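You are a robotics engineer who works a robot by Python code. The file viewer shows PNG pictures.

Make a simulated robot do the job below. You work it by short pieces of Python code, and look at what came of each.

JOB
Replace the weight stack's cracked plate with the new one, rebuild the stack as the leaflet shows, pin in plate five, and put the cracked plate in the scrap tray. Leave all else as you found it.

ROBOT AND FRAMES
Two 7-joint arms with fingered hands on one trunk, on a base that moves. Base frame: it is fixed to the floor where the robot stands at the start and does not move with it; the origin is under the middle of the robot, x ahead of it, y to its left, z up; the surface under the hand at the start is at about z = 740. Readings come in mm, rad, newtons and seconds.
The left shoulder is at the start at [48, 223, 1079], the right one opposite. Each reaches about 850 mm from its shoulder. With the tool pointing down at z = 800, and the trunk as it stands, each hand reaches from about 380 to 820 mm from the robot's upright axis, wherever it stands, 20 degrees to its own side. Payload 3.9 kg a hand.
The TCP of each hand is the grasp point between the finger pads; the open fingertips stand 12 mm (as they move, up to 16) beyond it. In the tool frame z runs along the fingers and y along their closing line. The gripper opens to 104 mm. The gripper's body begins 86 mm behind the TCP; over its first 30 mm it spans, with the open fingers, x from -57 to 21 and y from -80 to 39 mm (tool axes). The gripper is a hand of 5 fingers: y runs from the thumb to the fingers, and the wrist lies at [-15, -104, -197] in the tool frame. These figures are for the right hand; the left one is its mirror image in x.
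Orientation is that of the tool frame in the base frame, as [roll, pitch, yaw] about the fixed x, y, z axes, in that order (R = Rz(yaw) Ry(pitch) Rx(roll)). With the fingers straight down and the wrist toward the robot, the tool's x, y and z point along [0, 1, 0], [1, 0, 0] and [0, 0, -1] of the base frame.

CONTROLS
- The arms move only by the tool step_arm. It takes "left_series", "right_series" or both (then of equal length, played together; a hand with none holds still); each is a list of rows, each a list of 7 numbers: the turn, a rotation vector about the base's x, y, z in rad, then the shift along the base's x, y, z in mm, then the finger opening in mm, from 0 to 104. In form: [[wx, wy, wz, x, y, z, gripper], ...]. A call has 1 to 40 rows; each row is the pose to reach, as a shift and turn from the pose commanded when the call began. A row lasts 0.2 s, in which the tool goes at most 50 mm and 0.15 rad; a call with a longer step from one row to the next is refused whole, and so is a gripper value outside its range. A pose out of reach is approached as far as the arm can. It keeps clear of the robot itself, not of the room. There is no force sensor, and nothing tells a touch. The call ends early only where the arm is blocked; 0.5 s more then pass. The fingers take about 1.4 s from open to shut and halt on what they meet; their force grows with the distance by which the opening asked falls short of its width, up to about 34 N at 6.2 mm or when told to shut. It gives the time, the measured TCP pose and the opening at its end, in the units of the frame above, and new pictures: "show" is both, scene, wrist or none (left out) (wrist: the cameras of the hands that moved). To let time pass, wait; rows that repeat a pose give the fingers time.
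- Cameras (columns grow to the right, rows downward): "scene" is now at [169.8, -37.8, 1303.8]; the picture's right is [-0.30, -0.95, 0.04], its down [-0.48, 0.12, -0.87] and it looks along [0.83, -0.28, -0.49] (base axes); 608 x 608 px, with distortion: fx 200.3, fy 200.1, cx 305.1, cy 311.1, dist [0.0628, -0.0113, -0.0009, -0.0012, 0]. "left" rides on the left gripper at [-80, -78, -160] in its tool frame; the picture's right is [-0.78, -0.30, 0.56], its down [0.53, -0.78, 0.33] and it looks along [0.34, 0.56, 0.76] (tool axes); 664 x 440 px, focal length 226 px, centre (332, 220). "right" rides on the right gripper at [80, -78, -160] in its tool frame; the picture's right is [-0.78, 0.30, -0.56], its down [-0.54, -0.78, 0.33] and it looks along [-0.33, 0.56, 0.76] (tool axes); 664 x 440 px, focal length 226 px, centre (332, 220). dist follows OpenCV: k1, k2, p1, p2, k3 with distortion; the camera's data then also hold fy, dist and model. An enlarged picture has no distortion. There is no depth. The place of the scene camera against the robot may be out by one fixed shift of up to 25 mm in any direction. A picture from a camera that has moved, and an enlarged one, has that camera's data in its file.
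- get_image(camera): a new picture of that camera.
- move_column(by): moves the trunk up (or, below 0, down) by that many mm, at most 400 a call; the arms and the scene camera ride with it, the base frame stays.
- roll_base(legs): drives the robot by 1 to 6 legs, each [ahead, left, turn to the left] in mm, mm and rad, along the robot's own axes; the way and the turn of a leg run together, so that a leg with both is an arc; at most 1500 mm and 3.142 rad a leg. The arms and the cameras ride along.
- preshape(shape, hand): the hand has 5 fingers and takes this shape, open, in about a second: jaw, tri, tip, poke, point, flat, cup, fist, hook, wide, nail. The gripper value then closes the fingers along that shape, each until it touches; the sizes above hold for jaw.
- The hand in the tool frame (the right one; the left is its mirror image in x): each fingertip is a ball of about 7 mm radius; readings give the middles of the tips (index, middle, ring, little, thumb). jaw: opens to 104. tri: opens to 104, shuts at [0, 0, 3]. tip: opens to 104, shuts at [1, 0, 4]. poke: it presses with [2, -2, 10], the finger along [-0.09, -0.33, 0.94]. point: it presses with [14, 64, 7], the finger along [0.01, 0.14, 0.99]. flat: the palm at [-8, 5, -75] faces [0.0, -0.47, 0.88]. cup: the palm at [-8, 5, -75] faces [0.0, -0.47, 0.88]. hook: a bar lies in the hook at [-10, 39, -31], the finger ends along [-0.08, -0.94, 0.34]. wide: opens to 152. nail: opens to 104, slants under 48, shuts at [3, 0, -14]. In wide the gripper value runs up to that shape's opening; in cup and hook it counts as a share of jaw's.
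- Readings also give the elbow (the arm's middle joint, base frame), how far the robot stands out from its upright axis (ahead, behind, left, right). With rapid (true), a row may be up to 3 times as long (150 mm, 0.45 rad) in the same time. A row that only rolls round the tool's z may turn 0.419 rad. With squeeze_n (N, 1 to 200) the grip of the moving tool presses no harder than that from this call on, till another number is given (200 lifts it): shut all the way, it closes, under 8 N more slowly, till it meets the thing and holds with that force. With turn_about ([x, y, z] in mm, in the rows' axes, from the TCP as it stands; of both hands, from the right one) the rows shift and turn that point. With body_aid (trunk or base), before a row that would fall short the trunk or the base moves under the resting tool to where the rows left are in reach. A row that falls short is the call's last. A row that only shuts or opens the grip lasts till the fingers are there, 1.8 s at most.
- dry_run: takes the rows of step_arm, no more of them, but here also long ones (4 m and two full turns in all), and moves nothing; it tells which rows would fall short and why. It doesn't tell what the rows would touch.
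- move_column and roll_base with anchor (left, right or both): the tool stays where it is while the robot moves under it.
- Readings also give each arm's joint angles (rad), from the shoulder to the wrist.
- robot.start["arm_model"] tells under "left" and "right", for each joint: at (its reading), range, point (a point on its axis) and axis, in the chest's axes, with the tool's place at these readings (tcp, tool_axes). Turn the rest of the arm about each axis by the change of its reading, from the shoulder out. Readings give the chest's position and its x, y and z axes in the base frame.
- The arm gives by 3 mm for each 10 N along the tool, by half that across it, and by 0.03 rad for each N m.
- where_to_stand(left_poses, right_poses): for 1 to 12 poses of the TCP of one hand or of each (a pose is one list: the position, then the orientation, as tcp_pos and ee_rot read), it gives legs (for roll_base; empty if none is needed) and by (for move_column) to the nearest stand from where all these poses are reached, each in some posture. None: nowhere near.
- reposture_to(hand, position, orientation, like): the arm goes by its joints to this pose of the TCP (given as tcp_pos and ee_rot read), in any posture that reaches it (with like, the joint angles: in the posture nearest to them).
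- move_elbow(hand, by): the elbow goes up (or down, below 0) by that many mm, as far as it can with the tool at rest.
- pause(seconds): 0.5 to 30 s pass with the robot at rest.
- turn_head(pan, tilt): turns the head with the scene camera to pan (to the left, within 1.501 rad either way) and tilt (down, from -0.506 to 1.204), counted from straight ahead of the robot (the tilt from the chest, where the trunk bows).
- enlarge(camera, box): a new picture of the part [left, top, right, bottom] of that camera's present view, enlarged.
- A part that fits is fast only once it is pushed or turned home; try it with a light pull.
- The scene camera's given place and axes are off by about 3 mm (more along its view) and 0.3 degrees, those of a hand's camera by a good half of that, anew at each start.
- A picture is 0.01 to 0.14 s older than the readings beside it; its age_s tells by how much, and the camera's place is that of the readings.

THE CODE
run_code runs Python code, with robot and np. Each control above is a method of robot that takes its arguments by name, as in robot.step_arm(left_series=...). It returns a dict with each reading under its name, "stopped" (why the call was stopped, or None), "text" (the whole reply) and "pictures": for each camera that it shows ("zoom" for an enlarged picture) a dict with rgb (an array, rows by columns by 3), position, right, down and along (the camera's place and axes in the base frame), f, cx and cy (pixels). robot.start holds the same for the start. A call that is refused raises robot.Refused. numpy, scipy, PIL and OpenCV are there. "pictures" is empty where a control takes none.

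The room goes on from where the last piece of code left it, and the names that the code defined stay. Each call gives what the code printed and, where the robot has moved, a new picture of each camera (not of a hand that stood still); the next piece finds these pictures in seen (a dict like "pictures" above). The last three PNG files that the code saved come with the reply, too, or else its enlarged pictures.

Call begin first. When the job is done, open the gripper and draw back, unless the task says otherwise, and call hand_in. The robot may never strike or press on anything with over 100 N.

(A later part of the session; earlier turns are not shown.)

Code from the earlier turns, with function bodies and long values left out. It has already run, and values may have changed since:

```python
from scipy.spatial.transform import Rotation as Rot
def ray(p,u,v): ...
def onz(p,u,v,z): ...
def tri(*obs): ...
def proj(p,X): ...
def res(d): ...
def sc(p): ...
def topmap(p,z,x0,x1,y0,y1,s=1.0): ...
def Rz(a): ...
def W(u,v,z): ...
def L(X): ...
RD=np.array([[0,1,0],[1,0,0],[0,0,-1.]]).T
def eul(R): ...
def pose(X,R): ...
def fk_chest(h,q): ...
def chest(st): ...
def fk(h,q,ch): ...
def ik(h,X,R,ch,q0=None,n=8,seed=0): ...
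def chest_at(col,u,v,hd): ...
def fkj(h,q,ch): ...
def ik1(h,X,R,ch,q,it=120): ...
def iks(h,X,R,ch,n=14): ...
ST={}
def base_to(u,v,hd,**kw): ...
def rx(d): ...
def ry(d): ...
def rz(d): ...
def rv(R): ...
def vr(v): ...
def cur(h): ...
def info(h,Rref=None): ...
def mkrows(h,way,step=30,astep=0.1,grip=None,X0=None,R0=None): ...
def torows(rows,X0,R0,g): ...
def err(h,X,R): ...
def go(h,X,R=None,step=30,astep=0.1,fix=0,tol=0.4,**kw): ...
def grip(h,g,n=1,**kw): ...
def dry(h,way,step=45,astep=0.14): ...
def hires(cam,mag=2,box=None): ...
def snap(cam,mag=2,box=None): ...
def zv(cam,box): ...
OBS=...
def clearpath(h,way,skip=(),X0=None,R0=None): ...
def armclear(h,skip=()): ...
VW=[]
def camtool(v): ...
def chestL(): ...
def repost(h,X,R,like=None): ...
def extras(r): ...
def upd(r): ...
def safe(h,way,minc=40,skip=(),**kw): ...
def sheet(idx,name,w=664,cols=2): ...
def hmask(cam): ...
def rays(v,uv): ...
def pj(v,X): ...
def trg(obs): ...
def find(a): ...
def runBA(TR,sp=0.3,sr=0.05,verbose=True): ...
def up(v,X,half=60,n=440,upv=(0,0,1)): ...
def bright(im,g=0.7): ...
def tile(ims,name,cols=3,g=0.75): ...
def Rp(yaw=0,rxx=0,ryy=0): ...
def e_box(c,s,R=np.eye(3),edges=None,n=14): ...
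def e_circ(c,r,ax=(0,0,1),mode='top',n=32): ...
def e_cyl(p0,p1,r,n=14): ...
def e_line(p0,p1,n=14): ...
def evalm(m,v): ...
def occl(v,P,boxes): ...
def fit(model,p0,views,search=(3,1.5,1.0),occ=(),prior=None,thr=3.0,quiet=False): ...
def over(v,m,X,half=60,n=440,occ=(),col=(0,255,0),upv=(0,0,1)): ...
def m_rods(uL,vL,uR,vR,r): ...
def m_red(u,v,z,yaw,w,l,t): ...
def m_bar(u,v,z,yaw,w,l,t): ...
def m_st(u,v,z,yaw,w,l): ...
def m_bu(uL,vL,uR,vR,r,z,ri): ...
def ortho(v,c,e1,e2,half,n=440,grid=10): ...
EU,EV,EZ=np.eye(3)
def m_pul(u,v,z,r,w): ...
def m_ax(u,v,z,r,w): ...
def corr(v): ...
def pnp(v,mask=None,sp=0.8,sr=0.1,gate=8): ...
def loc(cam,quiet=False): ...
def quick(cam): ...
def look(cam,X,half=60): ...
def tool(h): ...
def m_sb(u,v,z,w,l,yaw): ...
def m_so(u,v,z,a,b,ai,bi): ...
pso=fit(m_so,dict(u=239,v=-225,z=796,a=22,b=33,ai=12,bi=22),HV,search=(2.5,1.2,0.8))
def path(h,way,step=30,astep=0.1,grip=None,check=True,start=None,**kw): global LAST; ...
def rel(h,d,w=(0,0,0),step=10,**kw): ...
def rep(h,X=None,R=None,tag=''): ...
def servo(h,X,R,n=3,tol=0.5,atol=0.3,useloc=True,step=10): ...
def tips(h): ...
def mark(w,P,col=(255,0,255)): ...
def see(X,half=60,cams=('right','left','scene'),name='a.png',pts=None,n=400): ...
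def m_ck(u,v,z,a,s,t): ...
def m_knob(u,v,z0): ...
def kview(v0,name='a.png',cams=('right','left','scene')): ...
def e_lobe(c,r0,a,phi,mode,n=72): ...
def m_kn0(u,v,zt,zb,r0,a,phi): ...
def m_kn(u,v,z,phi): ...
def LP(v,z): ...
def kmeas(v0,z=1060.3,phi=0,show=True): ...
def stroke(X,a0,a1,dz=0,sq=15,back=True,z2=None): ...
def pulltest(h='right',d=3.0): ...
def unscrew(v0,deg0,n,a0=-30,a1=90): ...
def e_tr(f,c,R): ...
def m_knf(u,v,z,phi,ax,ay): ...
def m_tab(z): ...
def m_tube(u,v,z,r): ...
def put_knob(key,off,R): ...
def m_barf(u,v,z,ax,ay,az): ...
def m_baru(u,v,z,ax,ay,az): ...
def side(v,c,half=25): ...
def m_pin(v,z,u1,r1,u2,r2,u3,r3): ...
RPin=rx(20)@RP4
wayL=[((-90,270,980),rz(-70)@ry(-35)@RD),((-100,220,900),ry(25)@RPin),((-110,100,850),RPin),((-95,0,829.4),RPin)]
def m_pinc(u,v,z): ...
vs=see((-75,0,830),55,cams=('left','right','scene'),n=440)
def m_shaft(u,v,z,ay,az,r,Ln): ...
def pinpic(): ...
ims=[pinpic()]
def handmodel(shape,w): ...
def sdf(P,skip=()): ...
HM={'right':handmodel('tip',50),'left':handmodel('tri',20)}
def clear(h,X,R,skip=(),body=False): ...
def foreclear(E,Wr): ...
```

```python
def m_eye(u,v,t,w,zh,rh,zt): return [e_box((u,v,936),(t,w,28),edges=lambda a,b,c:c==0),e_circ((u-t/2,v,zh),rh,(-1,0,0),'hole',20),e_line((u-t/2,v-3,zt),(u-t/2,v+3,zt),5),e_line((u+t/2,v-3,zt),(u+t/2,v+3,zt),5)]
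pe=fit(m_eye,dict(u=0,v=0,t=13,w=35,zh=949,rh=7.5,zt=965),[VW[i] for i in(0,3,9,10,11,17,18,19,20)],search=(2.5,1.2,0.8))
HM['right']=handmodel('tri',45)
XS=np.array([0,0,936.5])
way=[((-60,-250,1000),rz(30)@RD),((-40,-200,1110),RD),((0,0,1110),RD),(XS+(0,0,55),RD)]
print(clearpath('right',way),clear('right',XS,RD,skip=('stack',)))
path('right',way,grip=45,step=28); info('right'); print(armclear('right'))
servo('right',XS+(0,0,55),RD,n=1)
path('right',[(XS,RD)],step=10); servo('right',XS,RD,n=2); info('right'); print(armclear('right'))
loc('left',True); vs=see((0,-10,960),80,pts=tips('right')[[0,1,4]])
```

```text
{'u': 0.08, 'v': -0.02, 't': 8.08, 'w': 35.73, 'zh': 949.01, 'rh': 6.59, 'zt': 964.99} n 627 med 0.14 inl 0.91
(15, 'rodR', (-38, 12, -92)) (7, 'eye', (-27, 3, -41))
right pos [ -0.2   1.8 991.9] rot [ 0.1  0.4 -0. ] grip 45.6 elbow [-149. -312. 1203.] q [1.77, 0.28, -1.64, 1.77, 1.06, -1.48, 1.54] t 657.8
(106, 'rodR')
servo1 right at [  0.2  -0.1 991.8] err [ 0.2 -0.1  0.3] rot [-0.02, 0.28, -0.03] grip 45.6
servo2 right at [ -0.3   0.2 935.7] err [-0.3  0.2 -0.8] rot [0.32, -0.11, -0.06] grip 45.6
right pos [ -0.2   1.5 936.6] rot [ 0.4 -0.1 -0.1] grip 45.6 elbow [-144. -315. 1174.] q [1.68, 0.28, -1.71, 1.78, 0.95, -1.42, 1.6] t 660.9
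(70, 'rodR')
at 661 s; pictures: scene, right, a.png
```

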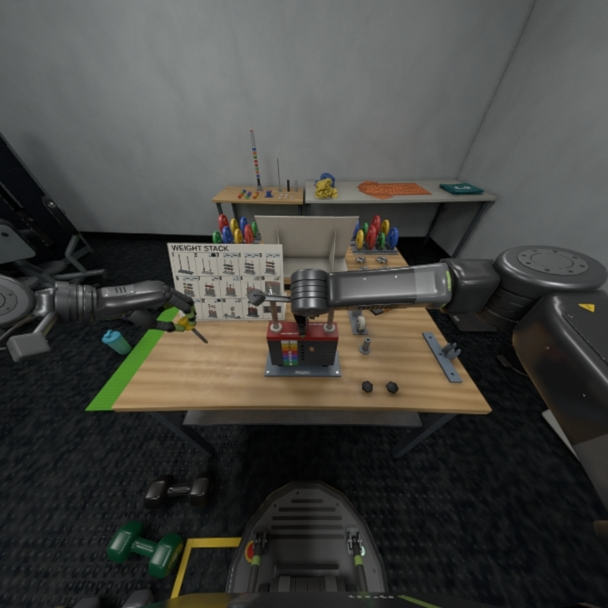

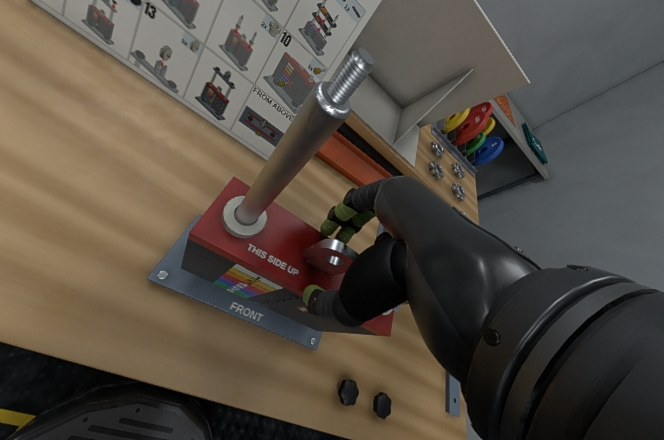

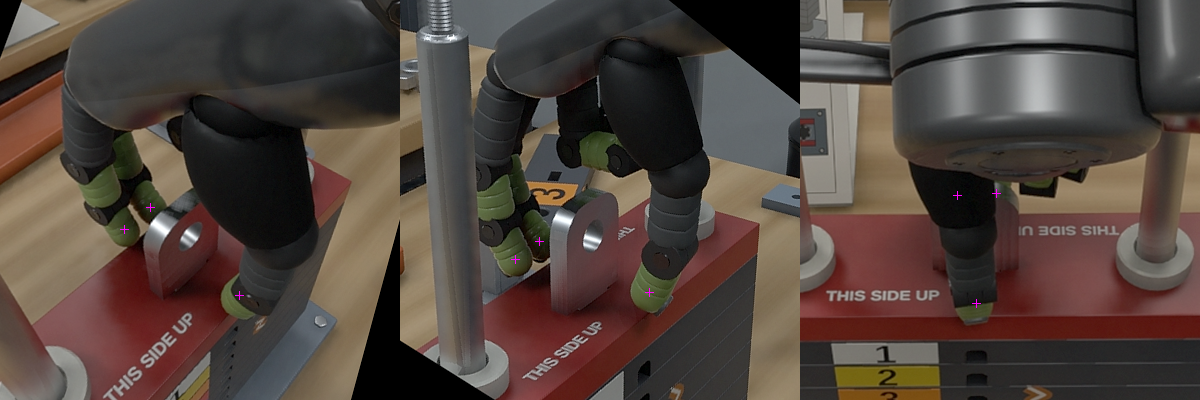

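```python
print(grip('right',0,squeeze_n=12)); loc('right',True); Xs0,Rs0=rep('right',XS); print(tips('right')[[0,1,4]])
rel('right',(0,0,8),step=2.7); rep('right',XS)
path('right',[(XS+(0,0,60),RD)],step=10); rep('right',XS)
path('right',[(XS+(0,0,120),RD)],step=12); rep('right',XS)
path('right',[(XS+(0,0,170),RD)],step=10); loc('right',True); x,r=rep('right',XS); print(np.array(ST['right_fingertips'])[[0,1,4]].tolist())
loc('left',True); vs=see((0,0,1020),120,n=440)
```

```text
4.6
 right at [ -0.2   0.3 935.7] err [-0.2  0.3 -0.8] rot [0.34, -0.12, -0.06] grip 4.6
[[  8.8   8.6 931.2]
 [  8.6  -7.4 931.9]
 [ -9.5   0.5 933. ]]
 right at [  0.6   1.1 943.3] err [0.6 1.1 6.8] rot [0.34, -0.08, -0.01] grip 5.1
 right at [ -0.3  -0.3 997.3] err [-0.3 -0.3 60.8] rot [-0.28, -0.14, -0.03] grip 5.1
 right at [  -0.1    1.1 1055.3] err [ -0.1   1.1 118.8] rot [-0.21, -0.06, -0.05] grip 5.1
 right at [   1.2   -0.9 1107.1] err [  1.2  -0.9 170.6] rot [0.23, 0.12, 0.47] grip 5.1
[[8.2, 9.0, 4.5], [-7.8, 8.8, 3.7], [-0.1, -8.4, 2.5]]
at 670 s; pictures: scene, right, a.png
```

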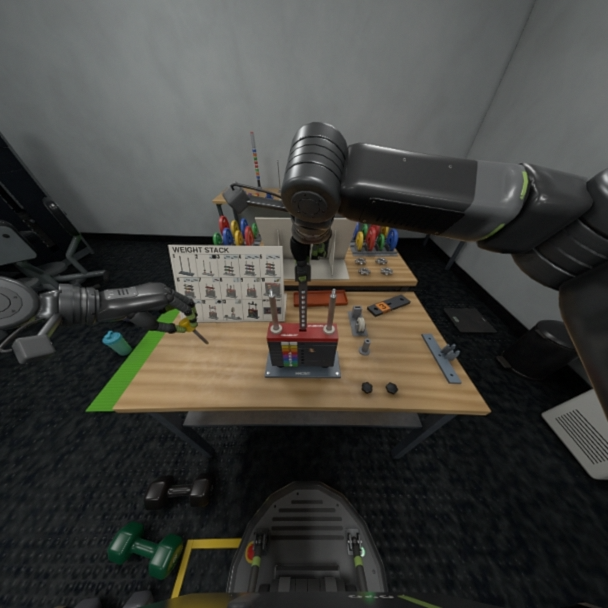

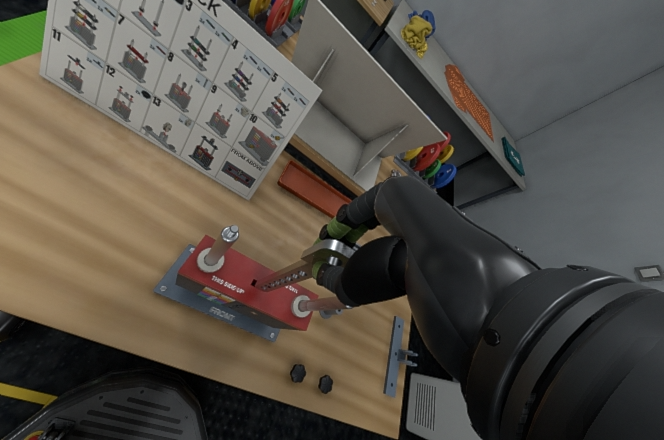

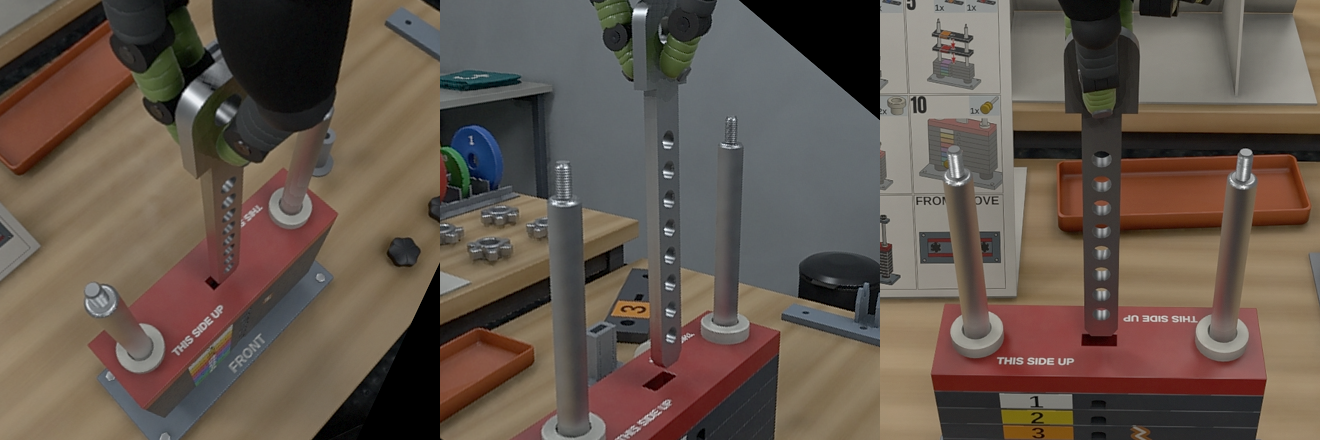

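```python
def m_stem(u,v,z,ax,ay,az,w=20.,t=8.,Ln=158.):
    R=rz(az)@ry(ay)@rx(ax); c=np.array([u,v,z])
    return [e_box(c+R@[0,0,-75],(t,w,146),R,edges=lambda a,b,c:c==0,n=24),e_tr(e_box((0,0,12),(t,35.8,24),edges=lambda a,b,c:c<=0 and not(c<0 and b==0),n=8),c,R)]+[e_tr(e_circ((-t/2,0,-(921-829.4)+16*k),4,(-1,0,0),'hole',12),c,R) for k in range(-3,5)]
def stemtip(s,Ln=158): return np.array([s['u'],s['v'],s['z']])+rz(s['az'])@ry(s['ay'])@rx(s['ax'])@[0,0,-Ln]
s=fit(m_stem,dict(u=x[0],v=x[1],z=x[2]-15,ax=0,ay=0,az=0,w=20,t=8),vs,search=(4,2,1))
print('tip',stemtip(s))
c=stemtip(s,152); ws=[up(v,c,20,330) for v in vs[1:]]
tile([over(vs[1],m_stem(**s),(0,0,1020),110,330),ortho(vs[2],c+(-4,0,0),-EV,EZ,20,330,5),ortho(vs[1],c+(0,10,0),-EU,EZ,20,330,5),ortho(vs[2],(0,0,921),-EV,EU,20,330,5)],'a.png',4)
```

```text
{'u': -0.09, 'v': -0.95, 'z': 1091.91, 'ax': 0.04, 'ay': 1.43, 'az': 0.17, 'w': 19.76, 't': 8.05} n 507 med 0.16 inl 0.71
tip [ -4.   -0.9 934. ]
at 670 s; pictures: a.png
```

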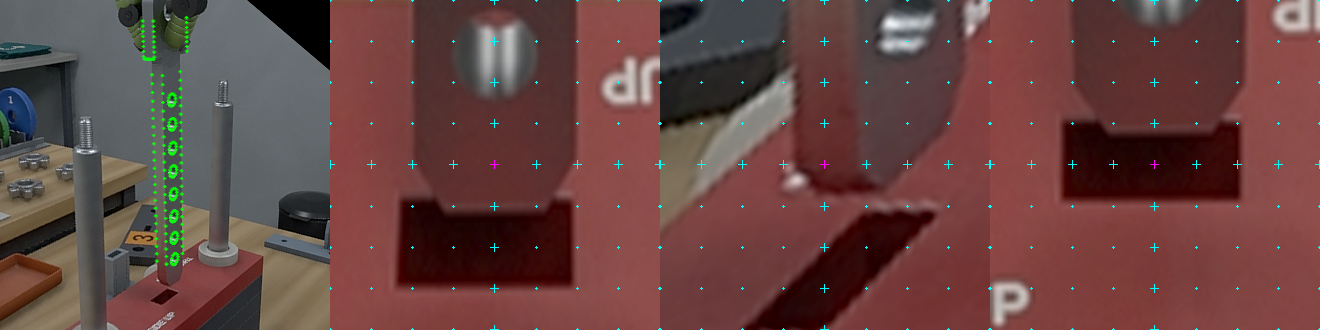

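```python
del OBS['eye']
def stemfit(s0,cams=('right','scene'),half=110,show=True,ref=None):
    x,r=tool('right'); c=x+r@SH; a=Rot.from_matrix(r@SR).as_euler('xyz',degrees=True)
    vs=[look(k,c+(0,0,-85),half) for k in cams]
    s=fit(m_stem,dict(u=c[0],v=c[1],z=c[2],ax=a[0],ay=a[1],az=a[2]),vs,search=(5,2.5,1),prior=dict(u=.6,v=.6,z=.6,az=.6))
    tip=stemtip(s); print('tip',tip)
    if show: tile([over(v,m_stem(**s),tip+(0,0,15),50,400) for v in vs],'a.png',len(vs))
    return s,tip,vs
def setS(s):
    global SH,SR
    x,r=tool('right'); SH=r.T@(np.array([s['u'],s['v'],s['z']])-x); SR=r.T@rz(s['az'])@ry(s['ay'])@rx(s['ax'])
setS(s)
Rs=ry(-1.5)@RD
path('right',[((0,0,1120),RD),((110,-10,1120),RD),((240,-225,1050),Rs),((241,-225,990),Rs)],step=22); info('right')
loc('right'); s,tip,vs=stemfit(s); setS(s)
```

```text
right pos [ 242.6 -226.4  990.4] rot [-0.2 -1.7 -0.3] grip 4.7 elbow [-155. -343. 1169.] q [1.64, 0.37, -1.52, 0.77, 1.24, -1.02, 0.49] t 674.6
loc right n 27 e 0.55 sd [0.6 0.5 0.6] tcp [ 241.3 -226.1  991.2] vs reading [-1.3  0.3  0.8]
{'u': 240.7, 'v': -226.15, 'z': 975.25, 'ax': 0.63, 'ay': 0.8, 'az': -0.42} n 384 med 0.15 inl 0.82
tip [ 238.5 -224.4  817.3]
at 675 s; pictures: scene, right, a.png
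```

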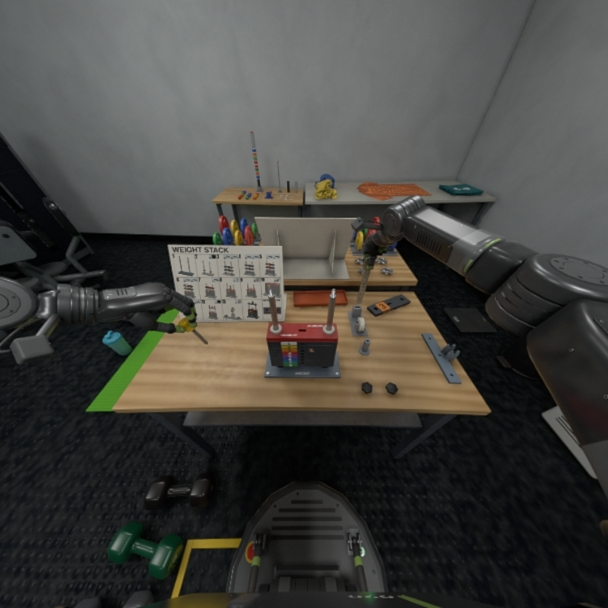

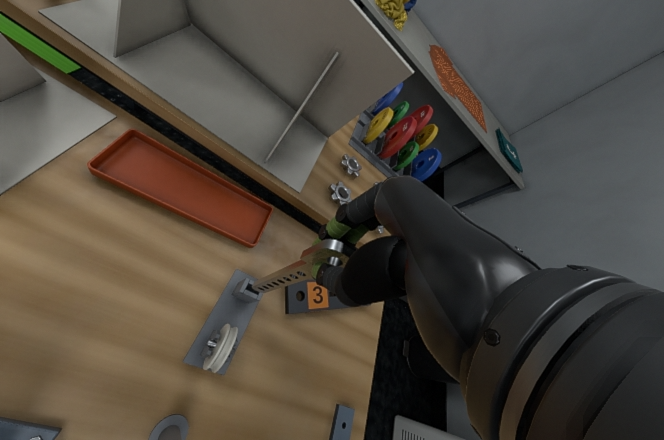

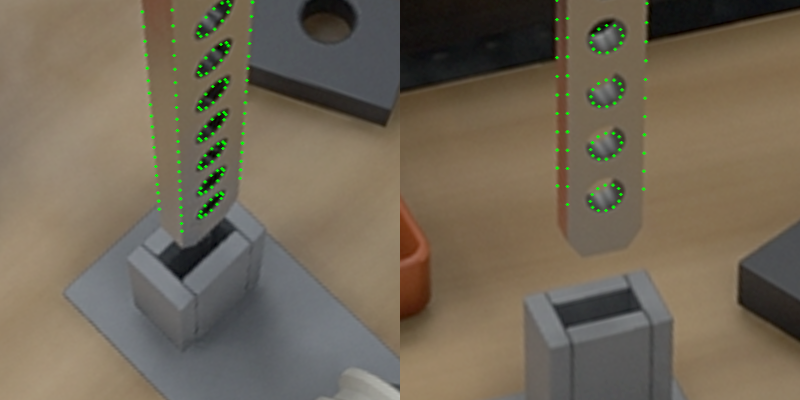

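```python
def sockfit(vs):
    return fit(lambda u,v,z:m_so(u,v,z,pso['a'],pso['b'],pso['ai'],pso['bi']),dict(u=239.7,v=-224.8,z=795.4),vs,search=(2.5,1.2),prior=dict(z=0.3))
so=sockfit(vs)
d=np.array([so['u'],so['v'],so['z']+5])-tip
rel('right',d,step=6); loc('right',True); s,tip,vs=stemfit(s,half=100); so=sockfit(vs); setS(s)
d=np.array([so['u'],so['v'],so['z']])-tip; print(d)
```

```text
{'u': 239.39, 'v': -224.15, 'z': 796.12} n 300 med 0.13 inl 0.93
{'u': 241.08, 'v': -226.4, 'z': 957.67, 'ax': 0.42, 'ay': 0.9, 'az': -0.55} n 378 med 0.14 inl 0.85
tip [ 238.6 -225.2  799.7]
{'u': 240.46, 'v': -224.51, 'z': 795.42} n 281 med 0.12 inl 0.89
[ 1.9  0.7 -4.3]
at 676 s; pictures: scene, right, a.png
```

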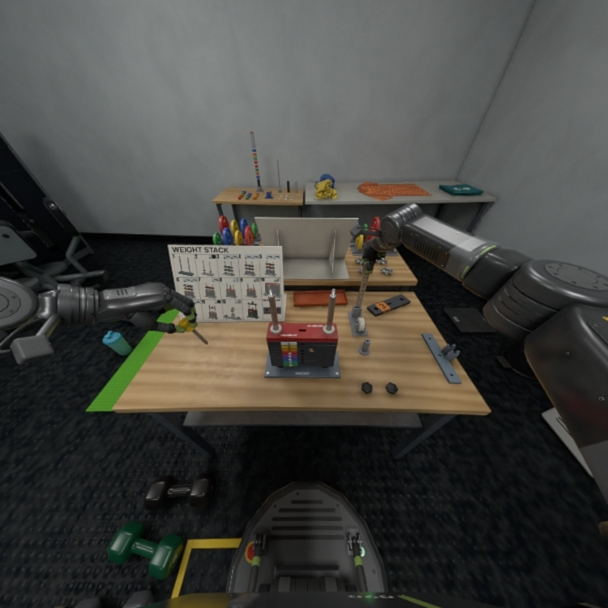

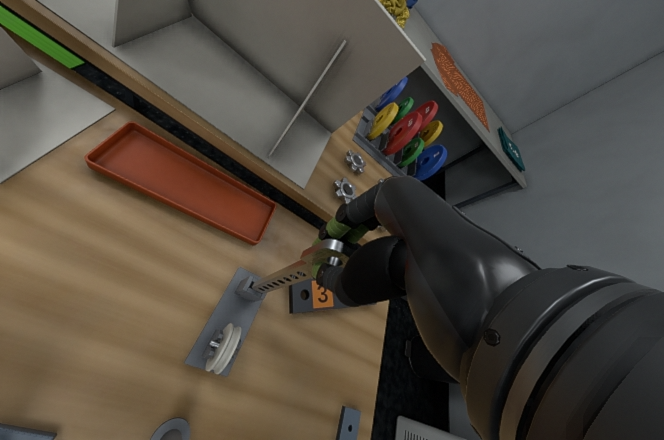

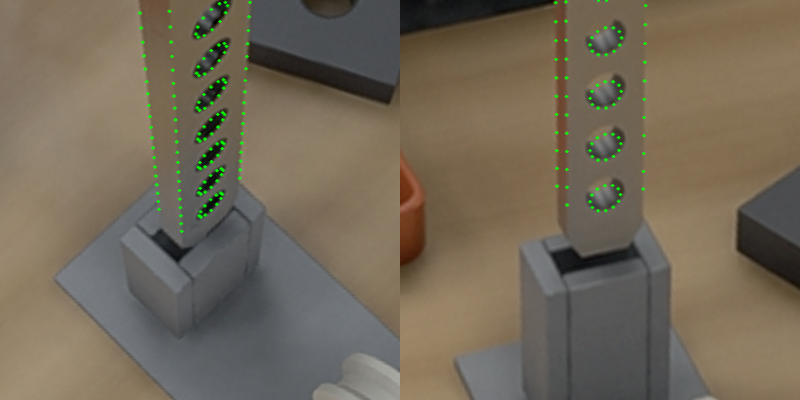

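```python
def lower(h,total,step=3,lagmax=2.0,per=6,verbose=True):
    "go down in pieces; stop when the hand lags its command"
    z0=tool(h)[0][2]; done=0
    while done<total-1e-6:
        d=min(per,total-done); rel(h,(0,0,-d),step=step); done+=d
        x,r=tool(h); lag=x[2]-(z0-done)
        if verbose: print('  down %.1f lag %.1f'%(done,lag),x)
        if lag>lagmax: return False,lag
    return True,lag
rel('right',(-0.6,1.0,0),w=(-0.1,-0.9,0.5))
ok,lag=lower('right',12,step=2,per=4)
s,tip,vs=stemfit(s,half=100)
```

```text
down 4.0 lag -1.4 [ 241.2 -225.   969.2]
  down 8.0 lag -1.9 [ 240.5 -224.3  964.7]
  down 12.0 lag -0.8 [ 241.4 -223.1  961.9]
{'u': 242.96, 'v': -225.33, 'z': 943.07, 'ax': 0.41, 'ay': 0.59, 'az': -0.98} n 384 med 0.23 inl 0.77
tip [ 241.4 -224.2  785.1]
at 679 s; pictures: scene, right, a.png
```

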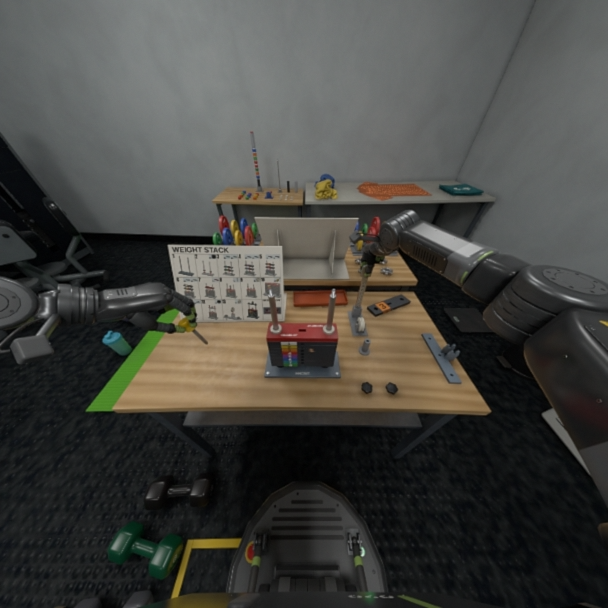

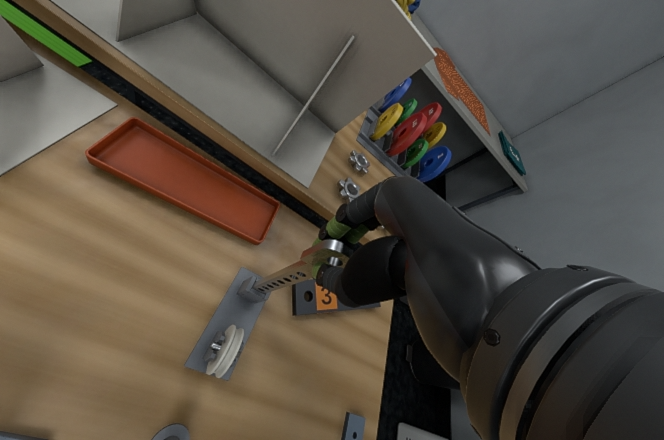

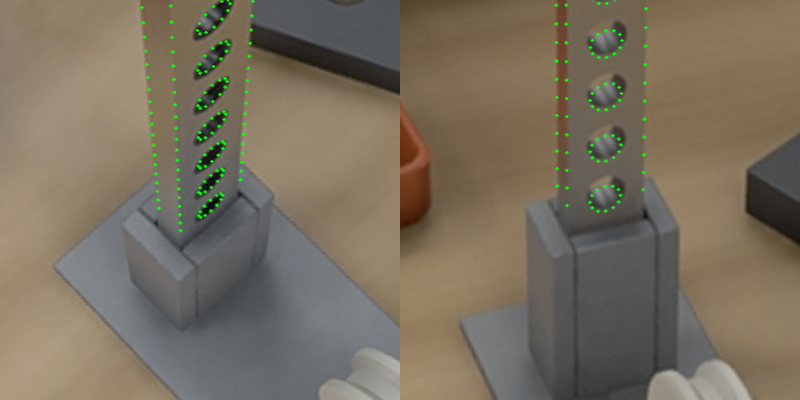

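```python
rel('right',(-0.8,-0.8,-30),step=6); rep('right')
ok,lag=lower('right',14,step=2,per=3.5,lagmax=1.5)
Xsock,_=rep('right')
grip('right',45); rel('right',(0,0,55),step=12)
loc('right',True); vs=[look(k,(240,-225,850),110) for k in('right','scene')]
sP=fit(m_stem,dict(u=240,v=-225,z=902,ax=0,ay=0,az=0),vs,search=(5,2.5,1),occ=[((229,251),(-241,-208),(744,795))]); print(stemtip(sP))
tile([over(v,m_stem(**sP),(240,-225,850),110,400) for v in vs],'a.png',2)
```

```text
right at [ 240.6 -224.7  931.2]  rot [-0.34, -2.21, 0.47] grip 4.9
  down 3.5 lag 0.4 [ 239.5 -225.3  928.1]
  down 7.0 lag 2.0 [ 240.3 -223.6  926.2]
 right at [ 240.3 -223.6  926.2]  rot [-0.35, -2.21, 0.47] grip 4.9
{'u': 240.76, 'v': -224.38, 'z': 901.96, 'ax': 0.11, 'ay': -0.03, 'az': -0.03} n 302 med 0.19 inl 0.84
[ 240.8 -224.1  744. ]
at 685 s; pictures: scene, right, a.png
```

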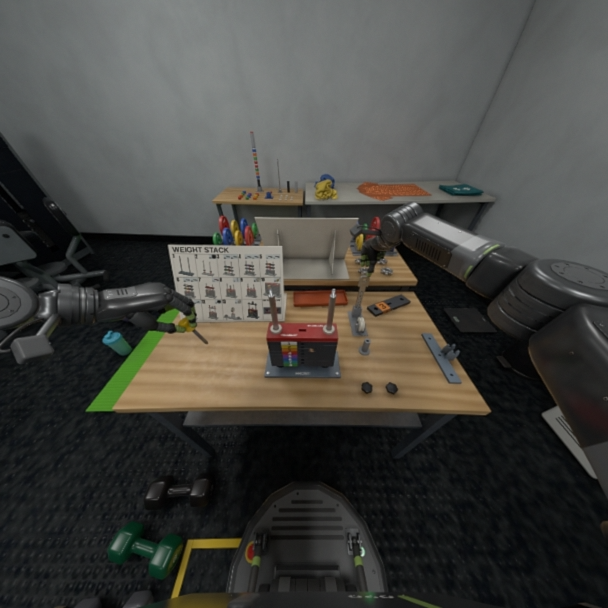

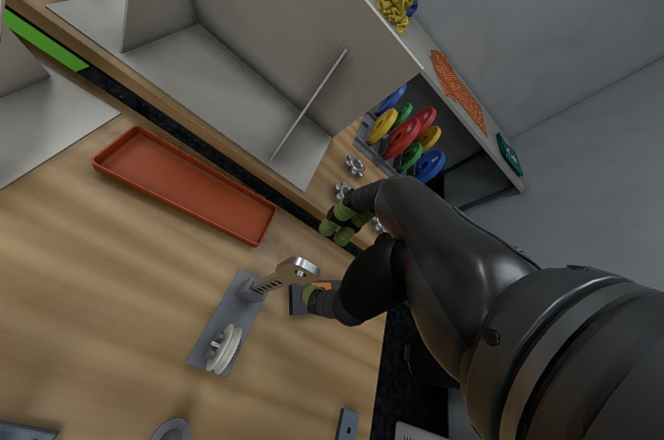

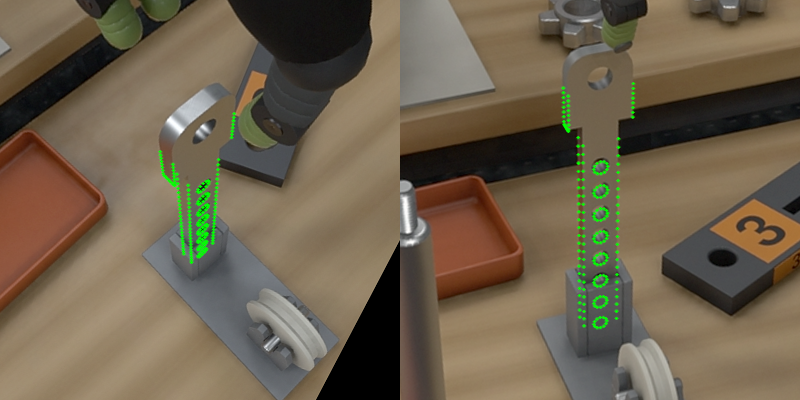

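```python
OBS['stem']=((232,248),(-244,-206),(740,947))
path('right',[((225,-225,1020),RD),((0,-250,1020),RD)],step=30)
upd(robot.preshape(shape='tip',hand='right')); grip('right',50); HM['right']=handmodel('tip',50)
RB=rz(0)@rx(35)@RD
def bx(v0,z,R,u0=0): return np.array([u0,v0,z])-3.6*R[:,2]
way=[(bx(-160,980,RB),RB),(bx(-75,950,RB),RB)]
print(clearpath('right',way))
path('right',way,step=20); info('right',RB); print(armclear('right'))
servo('right',bx(-75,945,RB),RB,n=1)
path('right',[(bx(-75,931,RB),RB)],step=5); servo('right',bx(-75,931,RB),RB,n=1); print(tips('right')[[0,4]])
loc('left',True); vs=see((0,-85,950),65,pts=tips('right')[[0,4]],n=440)
```

```text
(13, 'rodR', (-9, 5, -33))
right pos [  0.6 -77.2 953.9] rot [-0.1 -0.1  0.1] grip 49.3 elbow [-240. -476. 1112.] q [1.4, 0.85, -1.48, 2.02, 0.88, -0.85, 1.59] t 693.4
(103, 'rodR')
servo1 right at [ -0.1 -76.3 947.9] err [-0.1  0.8 -0.1] rot [-0.04, -0.18, 0.15] grip 49.3
servo1 right at [ -0.2 -76.9 934.9] err [-0.2  0.1  0.9] rot [-0.04, 0.36, -0.34] grip 49.3
[[ 31.4 -74.6 932.3]
 [-32.8 -75.2 933.1]]
at 696 s; pictures: scene, right, a.png
```

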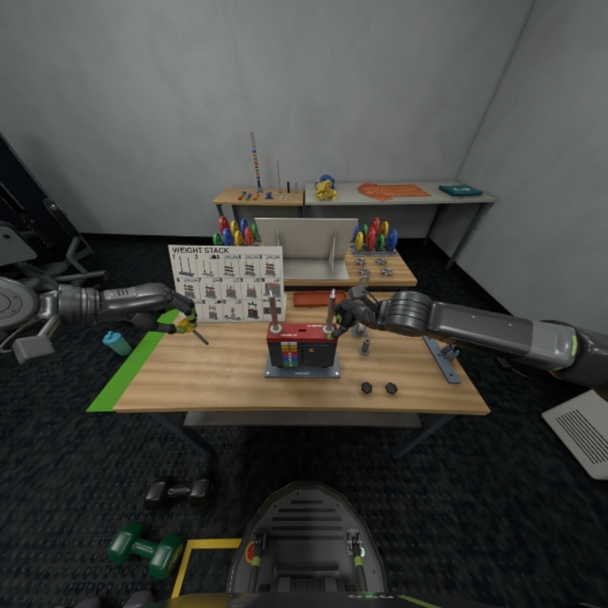

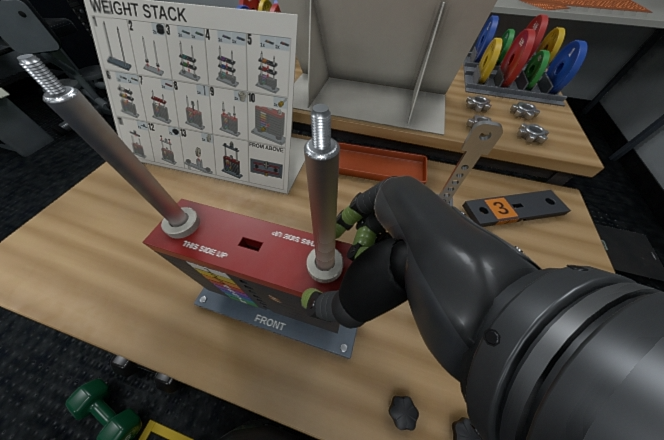

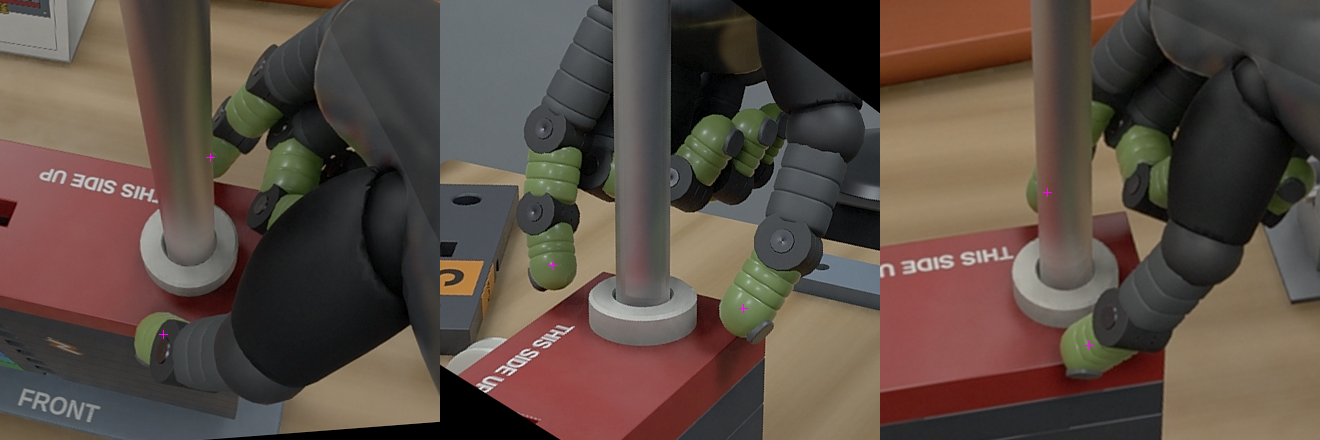

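```python
def m_bush(u,v,z,ax=0,ay=0):
    R=ry(ay)@rx(ax); c=(u,v,z)   # z: top of flange
    return [e_tr(f,c,R) for f in (e_circ((0,0,0),15.94),e_circ((0,0,-8.45),15.94,mode='near'),e_circ((0,0,0),8.6,mode='near'))]
grip('right',38)
servo('right',bx(-75,928.4,RB),RB,n=2,step=2); print(tips('right')[[0,4]])
print(grip('right',0,squeeze_n=8)); loc('right',True); rep('right',bx(-75,928.4,RB),RB); print(tips('right')[[0,4]])
a=[up(look(c,(0,-75,928),35),(0,-75,928),35,330) for c in('right','left')]
rel('right',(0,0,6),step=1.5); loc('right',True); rep('right',bx(-75,928.4,RB),RB)
b=[up(look(c,(0,-75,928),35),(0,-75,928),35,330) for c in('right','left')]
tile(a+b,'a.png',4)
```

```text
servo2 right at [ -0.2 -77.  933. ] err [-0.2  0.   1.6] rot [-0.18, -0.27, 0.27] grip 36.1
[[ 23.2 -73.9 930.3]
 [-25.6 -75.2 930.8]]
29.7
 right at [  0.9 -75.7 933.5] err [0.9 1.4 2.2] rot [-0.08, 0.04, -0.21] grip 29.7
[[ 21.9 -74.1 930.4]
 [-24.5 -73.6 931.5]]
 right at [  0.1 -76.8 936. ] err [0.1 0.3 4.6] rot [-0.2, 0.21, -0.27] grip 26.8
at 701 s; pictures: scene, right, a.png
```

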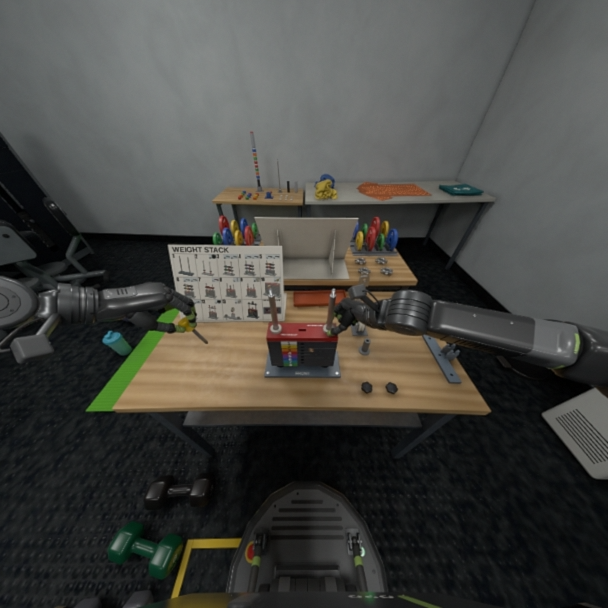

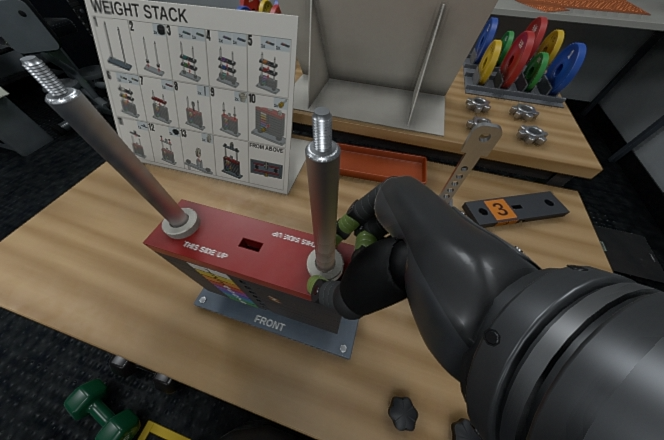

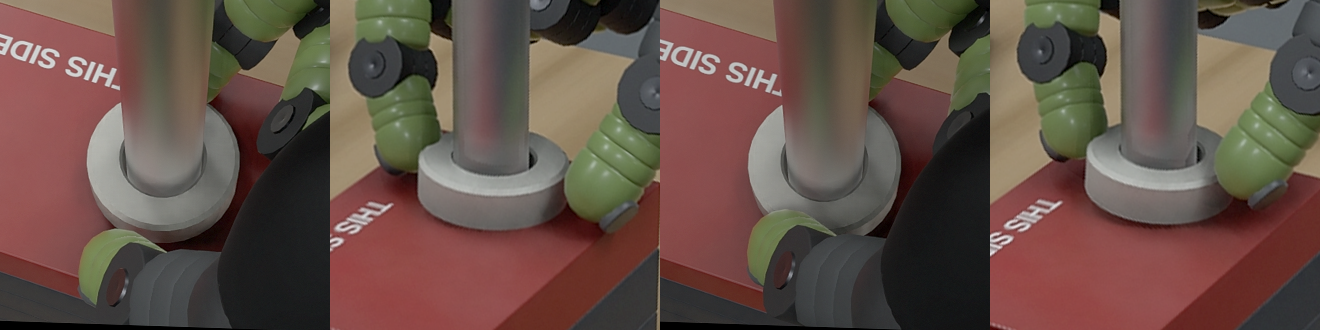

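```python
def bfit(v0,z,cams=('right','left'),u0=0,tilt=False,name='a.png'):
    vs=[look(c,(u0,v0,z-4),35) for c in cams]
    p=dict(u=u0,v=v0,z=z); 
    if tilt: p.update(ax=0,ay=0)
    b=fit(m_bush,p,vs,search=(3,1.5,0.8))
    tile([over(v,m_bush(**b),(u0,v0,z-4),35,330) for v in vs]+[up(vs[-1],(u0,v0,z-4),35,330)],name,len(vs)+1); return b
loc('left',True); b=bfit(-75,930.5); print(tips('right')[[0,4]])
rel('right',(0,0,4),step=1.5); loc('right',True); rep('right',bx(-75,928.4,RB),RB); print(tips('right')[[0,4]])
b=bfit(-75,b['z']+3,name='b.png')
```

```text
{'u': -0.92, 'v': -75.09, 'z': 930.89} n 97 med 0.18 inl 0.91
[[ 21.1 -75.3 932.8]
 [-21.2 -75.5 933.2]]
 right at [  0.2 -76.5 939.8] err [0.2 0.6 8.5] rot [-0.17, 0.08, -0.25] grip 19.9
[[ 15.4 -73.7 936.9]
 [-15.2 -75.  938.9]]
{'u': -1.5, 'v': -75.21, 'z': 933.47} n 60 med 0.31 inl 0.73
at 702 s; pictures: scene, right, a.png, b.png
```

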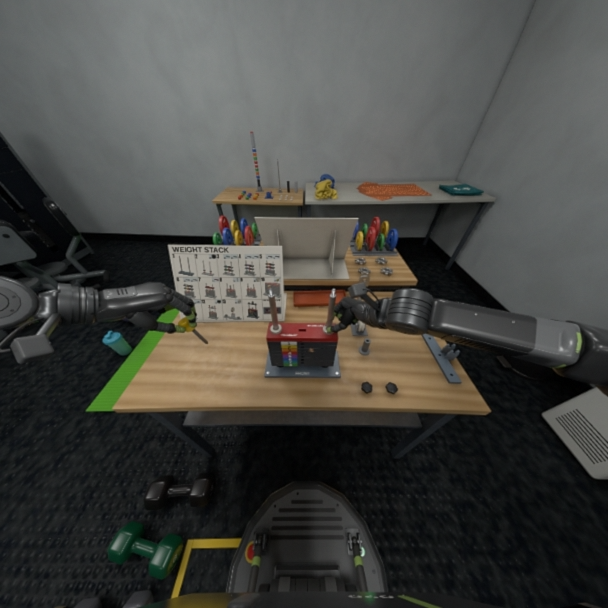

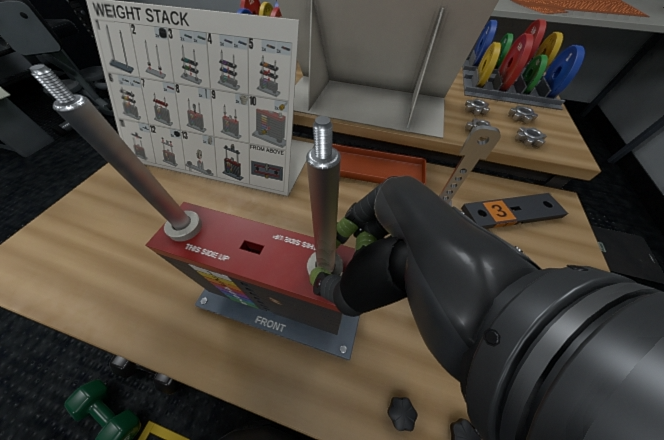

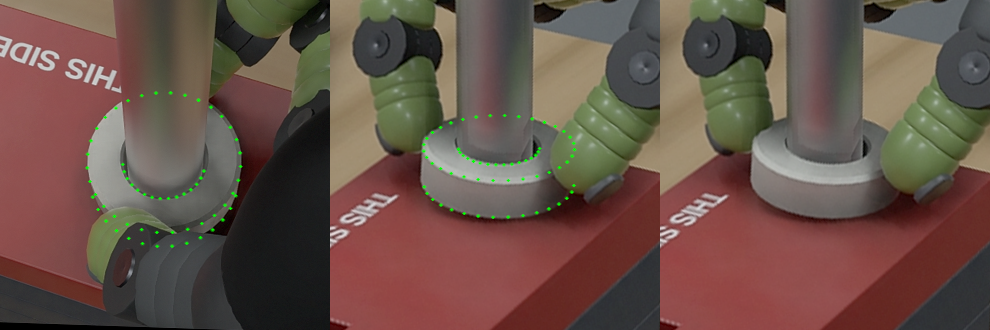

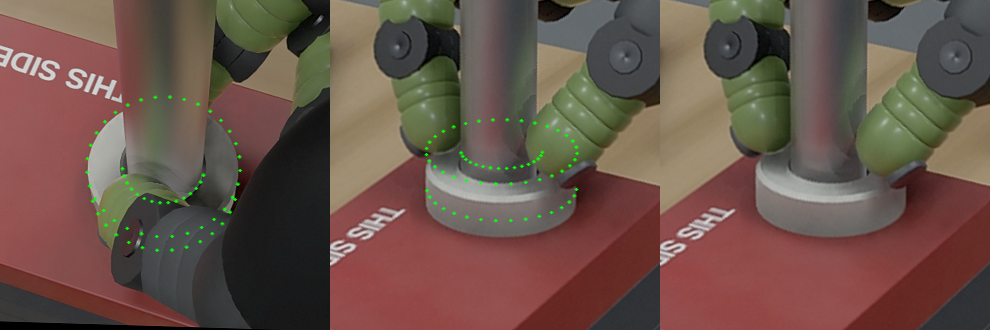

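```python
grip('right',52)
path('right',[(bx(-75,955,RB),RB),(bx(-170,990,RB),RB),((-20,-200,1100),RD)],step=20)
upd(robot.preshape(shape='tri',hand='right')); grip('right',80); HM['right']=handmodel('tri',80)
OBS['stack']=((-29,29),(-100,100),(740,921))
XT=np.array([0,0,905+6.5+3.6])
way=[((-10,-150,1115),RD),((0,0,1115),RD),(XT+(0,0,35),RD)]
print(clearpath('right',way))
path('right',way,step=28); servo('right',XT+(0,0,35),RD,n=1)
path('right',[(XT,RD)],step=8); servo('right',XT,RD,n=2); info('right'); print(armclear('right')); print(tips('right')[[0,1,4]])
loc('left',True); vs=see((0,-20,960),95,pts=tips('right')[[0,1,4]],n=440)
```

```text
(11, 'rodR', (-38, 12, -92))
servo1 right at [ -0.8   1.2 950.3] err [-0.8  1.2  0.2] rot [-0.14, 0.16, -0.1] grip 77.4
servo2 right at [ -0.5  -0.2 914.8] err [-0.5 -0.2 -0.3] rot [0.17, -0.1, 0.36] grip 77.4
right pos [  0.2   0.2 914.3] rot [ 0.2 -0.1  0.3] grip 77.4 elbow [-146. -313. 1164.] q [1.64, 0.28, -1.75, 1.77, 0.9, -1.38, 1.62] t 716.0
(59, 'rodR')
[[ 46.7   9.2 910.4]
 [ 46.6  -8.9 910.6]
 [-48.3  -0.4 911.8]]
at 716 s; pictures: scene, right, a.png
```

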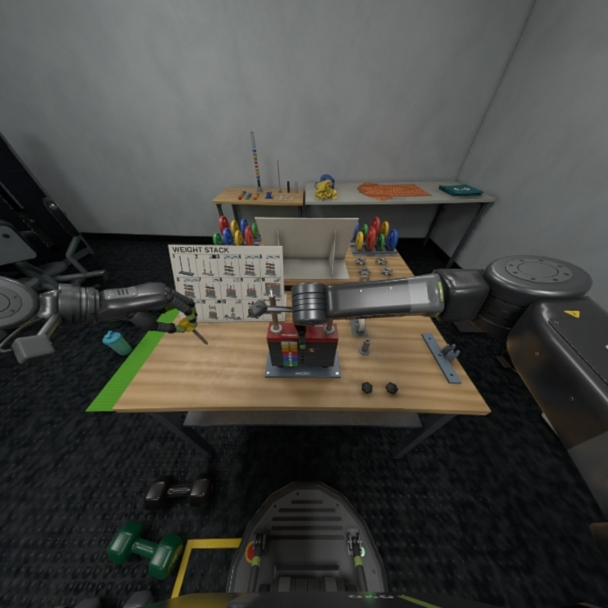

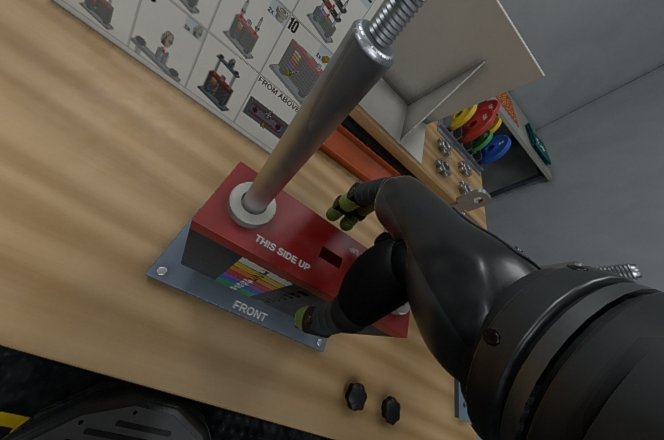

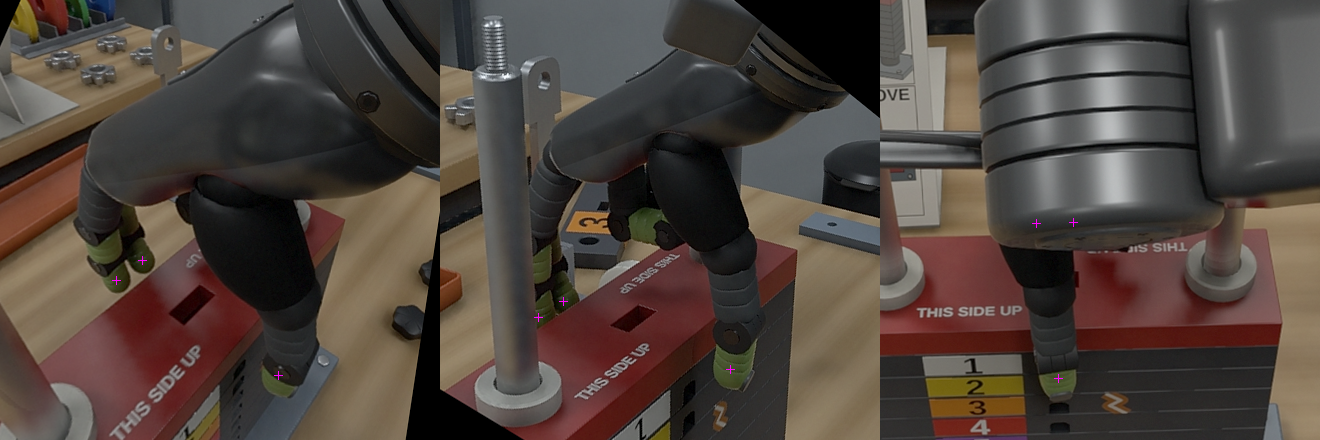

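```python
def m_plate(u,v,z,ax,ay,az):
    "u,v,z: centre of the plate"
    return [e_box((u,v,z),(57.5,199.5,16.1),rz(az)@ry(ay)@rx(ax))]
def pR(p): return rz(p['az'])@ry(p['ay'])@rx(p['ax'])
def pc(p): return np.array([p['u'],p['v'],p['z']])
PH=np.array([0,0,2.0]);PR=RD.T
def pfit(cams=('right','left'),model=m_plate,search=(4,2,1),show='a.png',locs=('right',),occ=(),prior=None):
    global PH,PR
    for c in locs: loc(c,True)
    x,r=tool('right'); c=x+r@PH; a=Rot.from_matrix(r@PR).as_euler('xyz',degrees=True)
    vs=[look(k,c,112) for k in cams]
    p=fit(model,dict(u=c[0],v=c[1],z=c[2],ax=a[0],ay=a[1],az=a[2]),vs,search=search,occ=occ,prior=prior)
    PH=r.T@(pc(p)-x); PR=r.T@pR(p); print('  t',ST['clock'],'in hand',PH.round(2).tolist(),np.degrees(rv(RD@PR)).round(2).tolist(),'grip',ST['right_grip_width'],'tcp',x)
    if show: tile([over(v,model(**p),c,112,440) for v in vs],show,len(vs))
    return p,vs
rel('right',(0.3,0,0.7))
print(grip('right',0,squeeze_n=200)); loc('right',True); rep('right',XT); print(tips('right')[[0,1,4]])
rel('right',(0,0,10),step=2.5); rep('right',XT)
rel('right',(0,0,15),step=4); rep('right',XT)
p,vs=pfit(locs=('right','left'))
for i in range(2):
    upd(robot.pause(seconds=4)); p,vs=pfit(locs=())
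print(np.array(ST['right_fingertips'])[[0,1,4]].tolist())
```

```text
44.8
 right at [  0.3  -0.1 915.7] err [ 0.3 -0.1  0.6] rot [0.17, -0.11, 0.4] grip 44.8
[[ 33.9   9.1 911.1]
 [ 34.6  -9.  911.7]
 [-32.2  -1.3 913. ]]
 right at [ -0.    0.5 920.9] err [-0.   0.5  5.8] rot [0.12, 0.15, 0.52] grip 43.3
 right at [  0.8  -0.4 940.6] err [ 0.8 -0.4 25.5] rot [0.07, 0.12, 0.5] grip 42.7
{'u': 0.69, 'v': -0.02, 'z': 937.17, 'ax': -1.62, 'ay': -0.01, 'az': 0.04} n 201 med 0.17 inl 0.94
  t 720.8 in hand [0.35, -0.57, 3.56] [-1.64, -0.14, -0.38] grip 42.7 tcp [  1.3  -0.4 940.7]
{'u': -0.31, 'v': -0.41, 'z': 937.14, 'ax': -1.17, 'ay': 0.14, 'az': 0.11} n 205 med 0.17 inl 0.83
  t 724.8 in hand [0.49, -0.99, 3.58] [-1.27, 0.06, -0.29] grip 42.6 tcp [  0.7  -0.9 940.7]
{'u': 0.16, 'v': -0.13, 'z': 936.98, 'ax': -0.78, 'ay': 0.22, 'az': -0.28} n 199 med 0.22 inl 0.70
  t 728.8 in hand [0.71, -0.48, 3.63] [-0.88, 0.15, -0.69] grip 42.6 tcp [  0.7  -0.8 940.6]
[[9.1, 33.5, 4.1], [-8.7, 33.2, 3.5], [-1.0, -32.5, 2.7]]
at 729 s; pictures: scene, right, a.png
```

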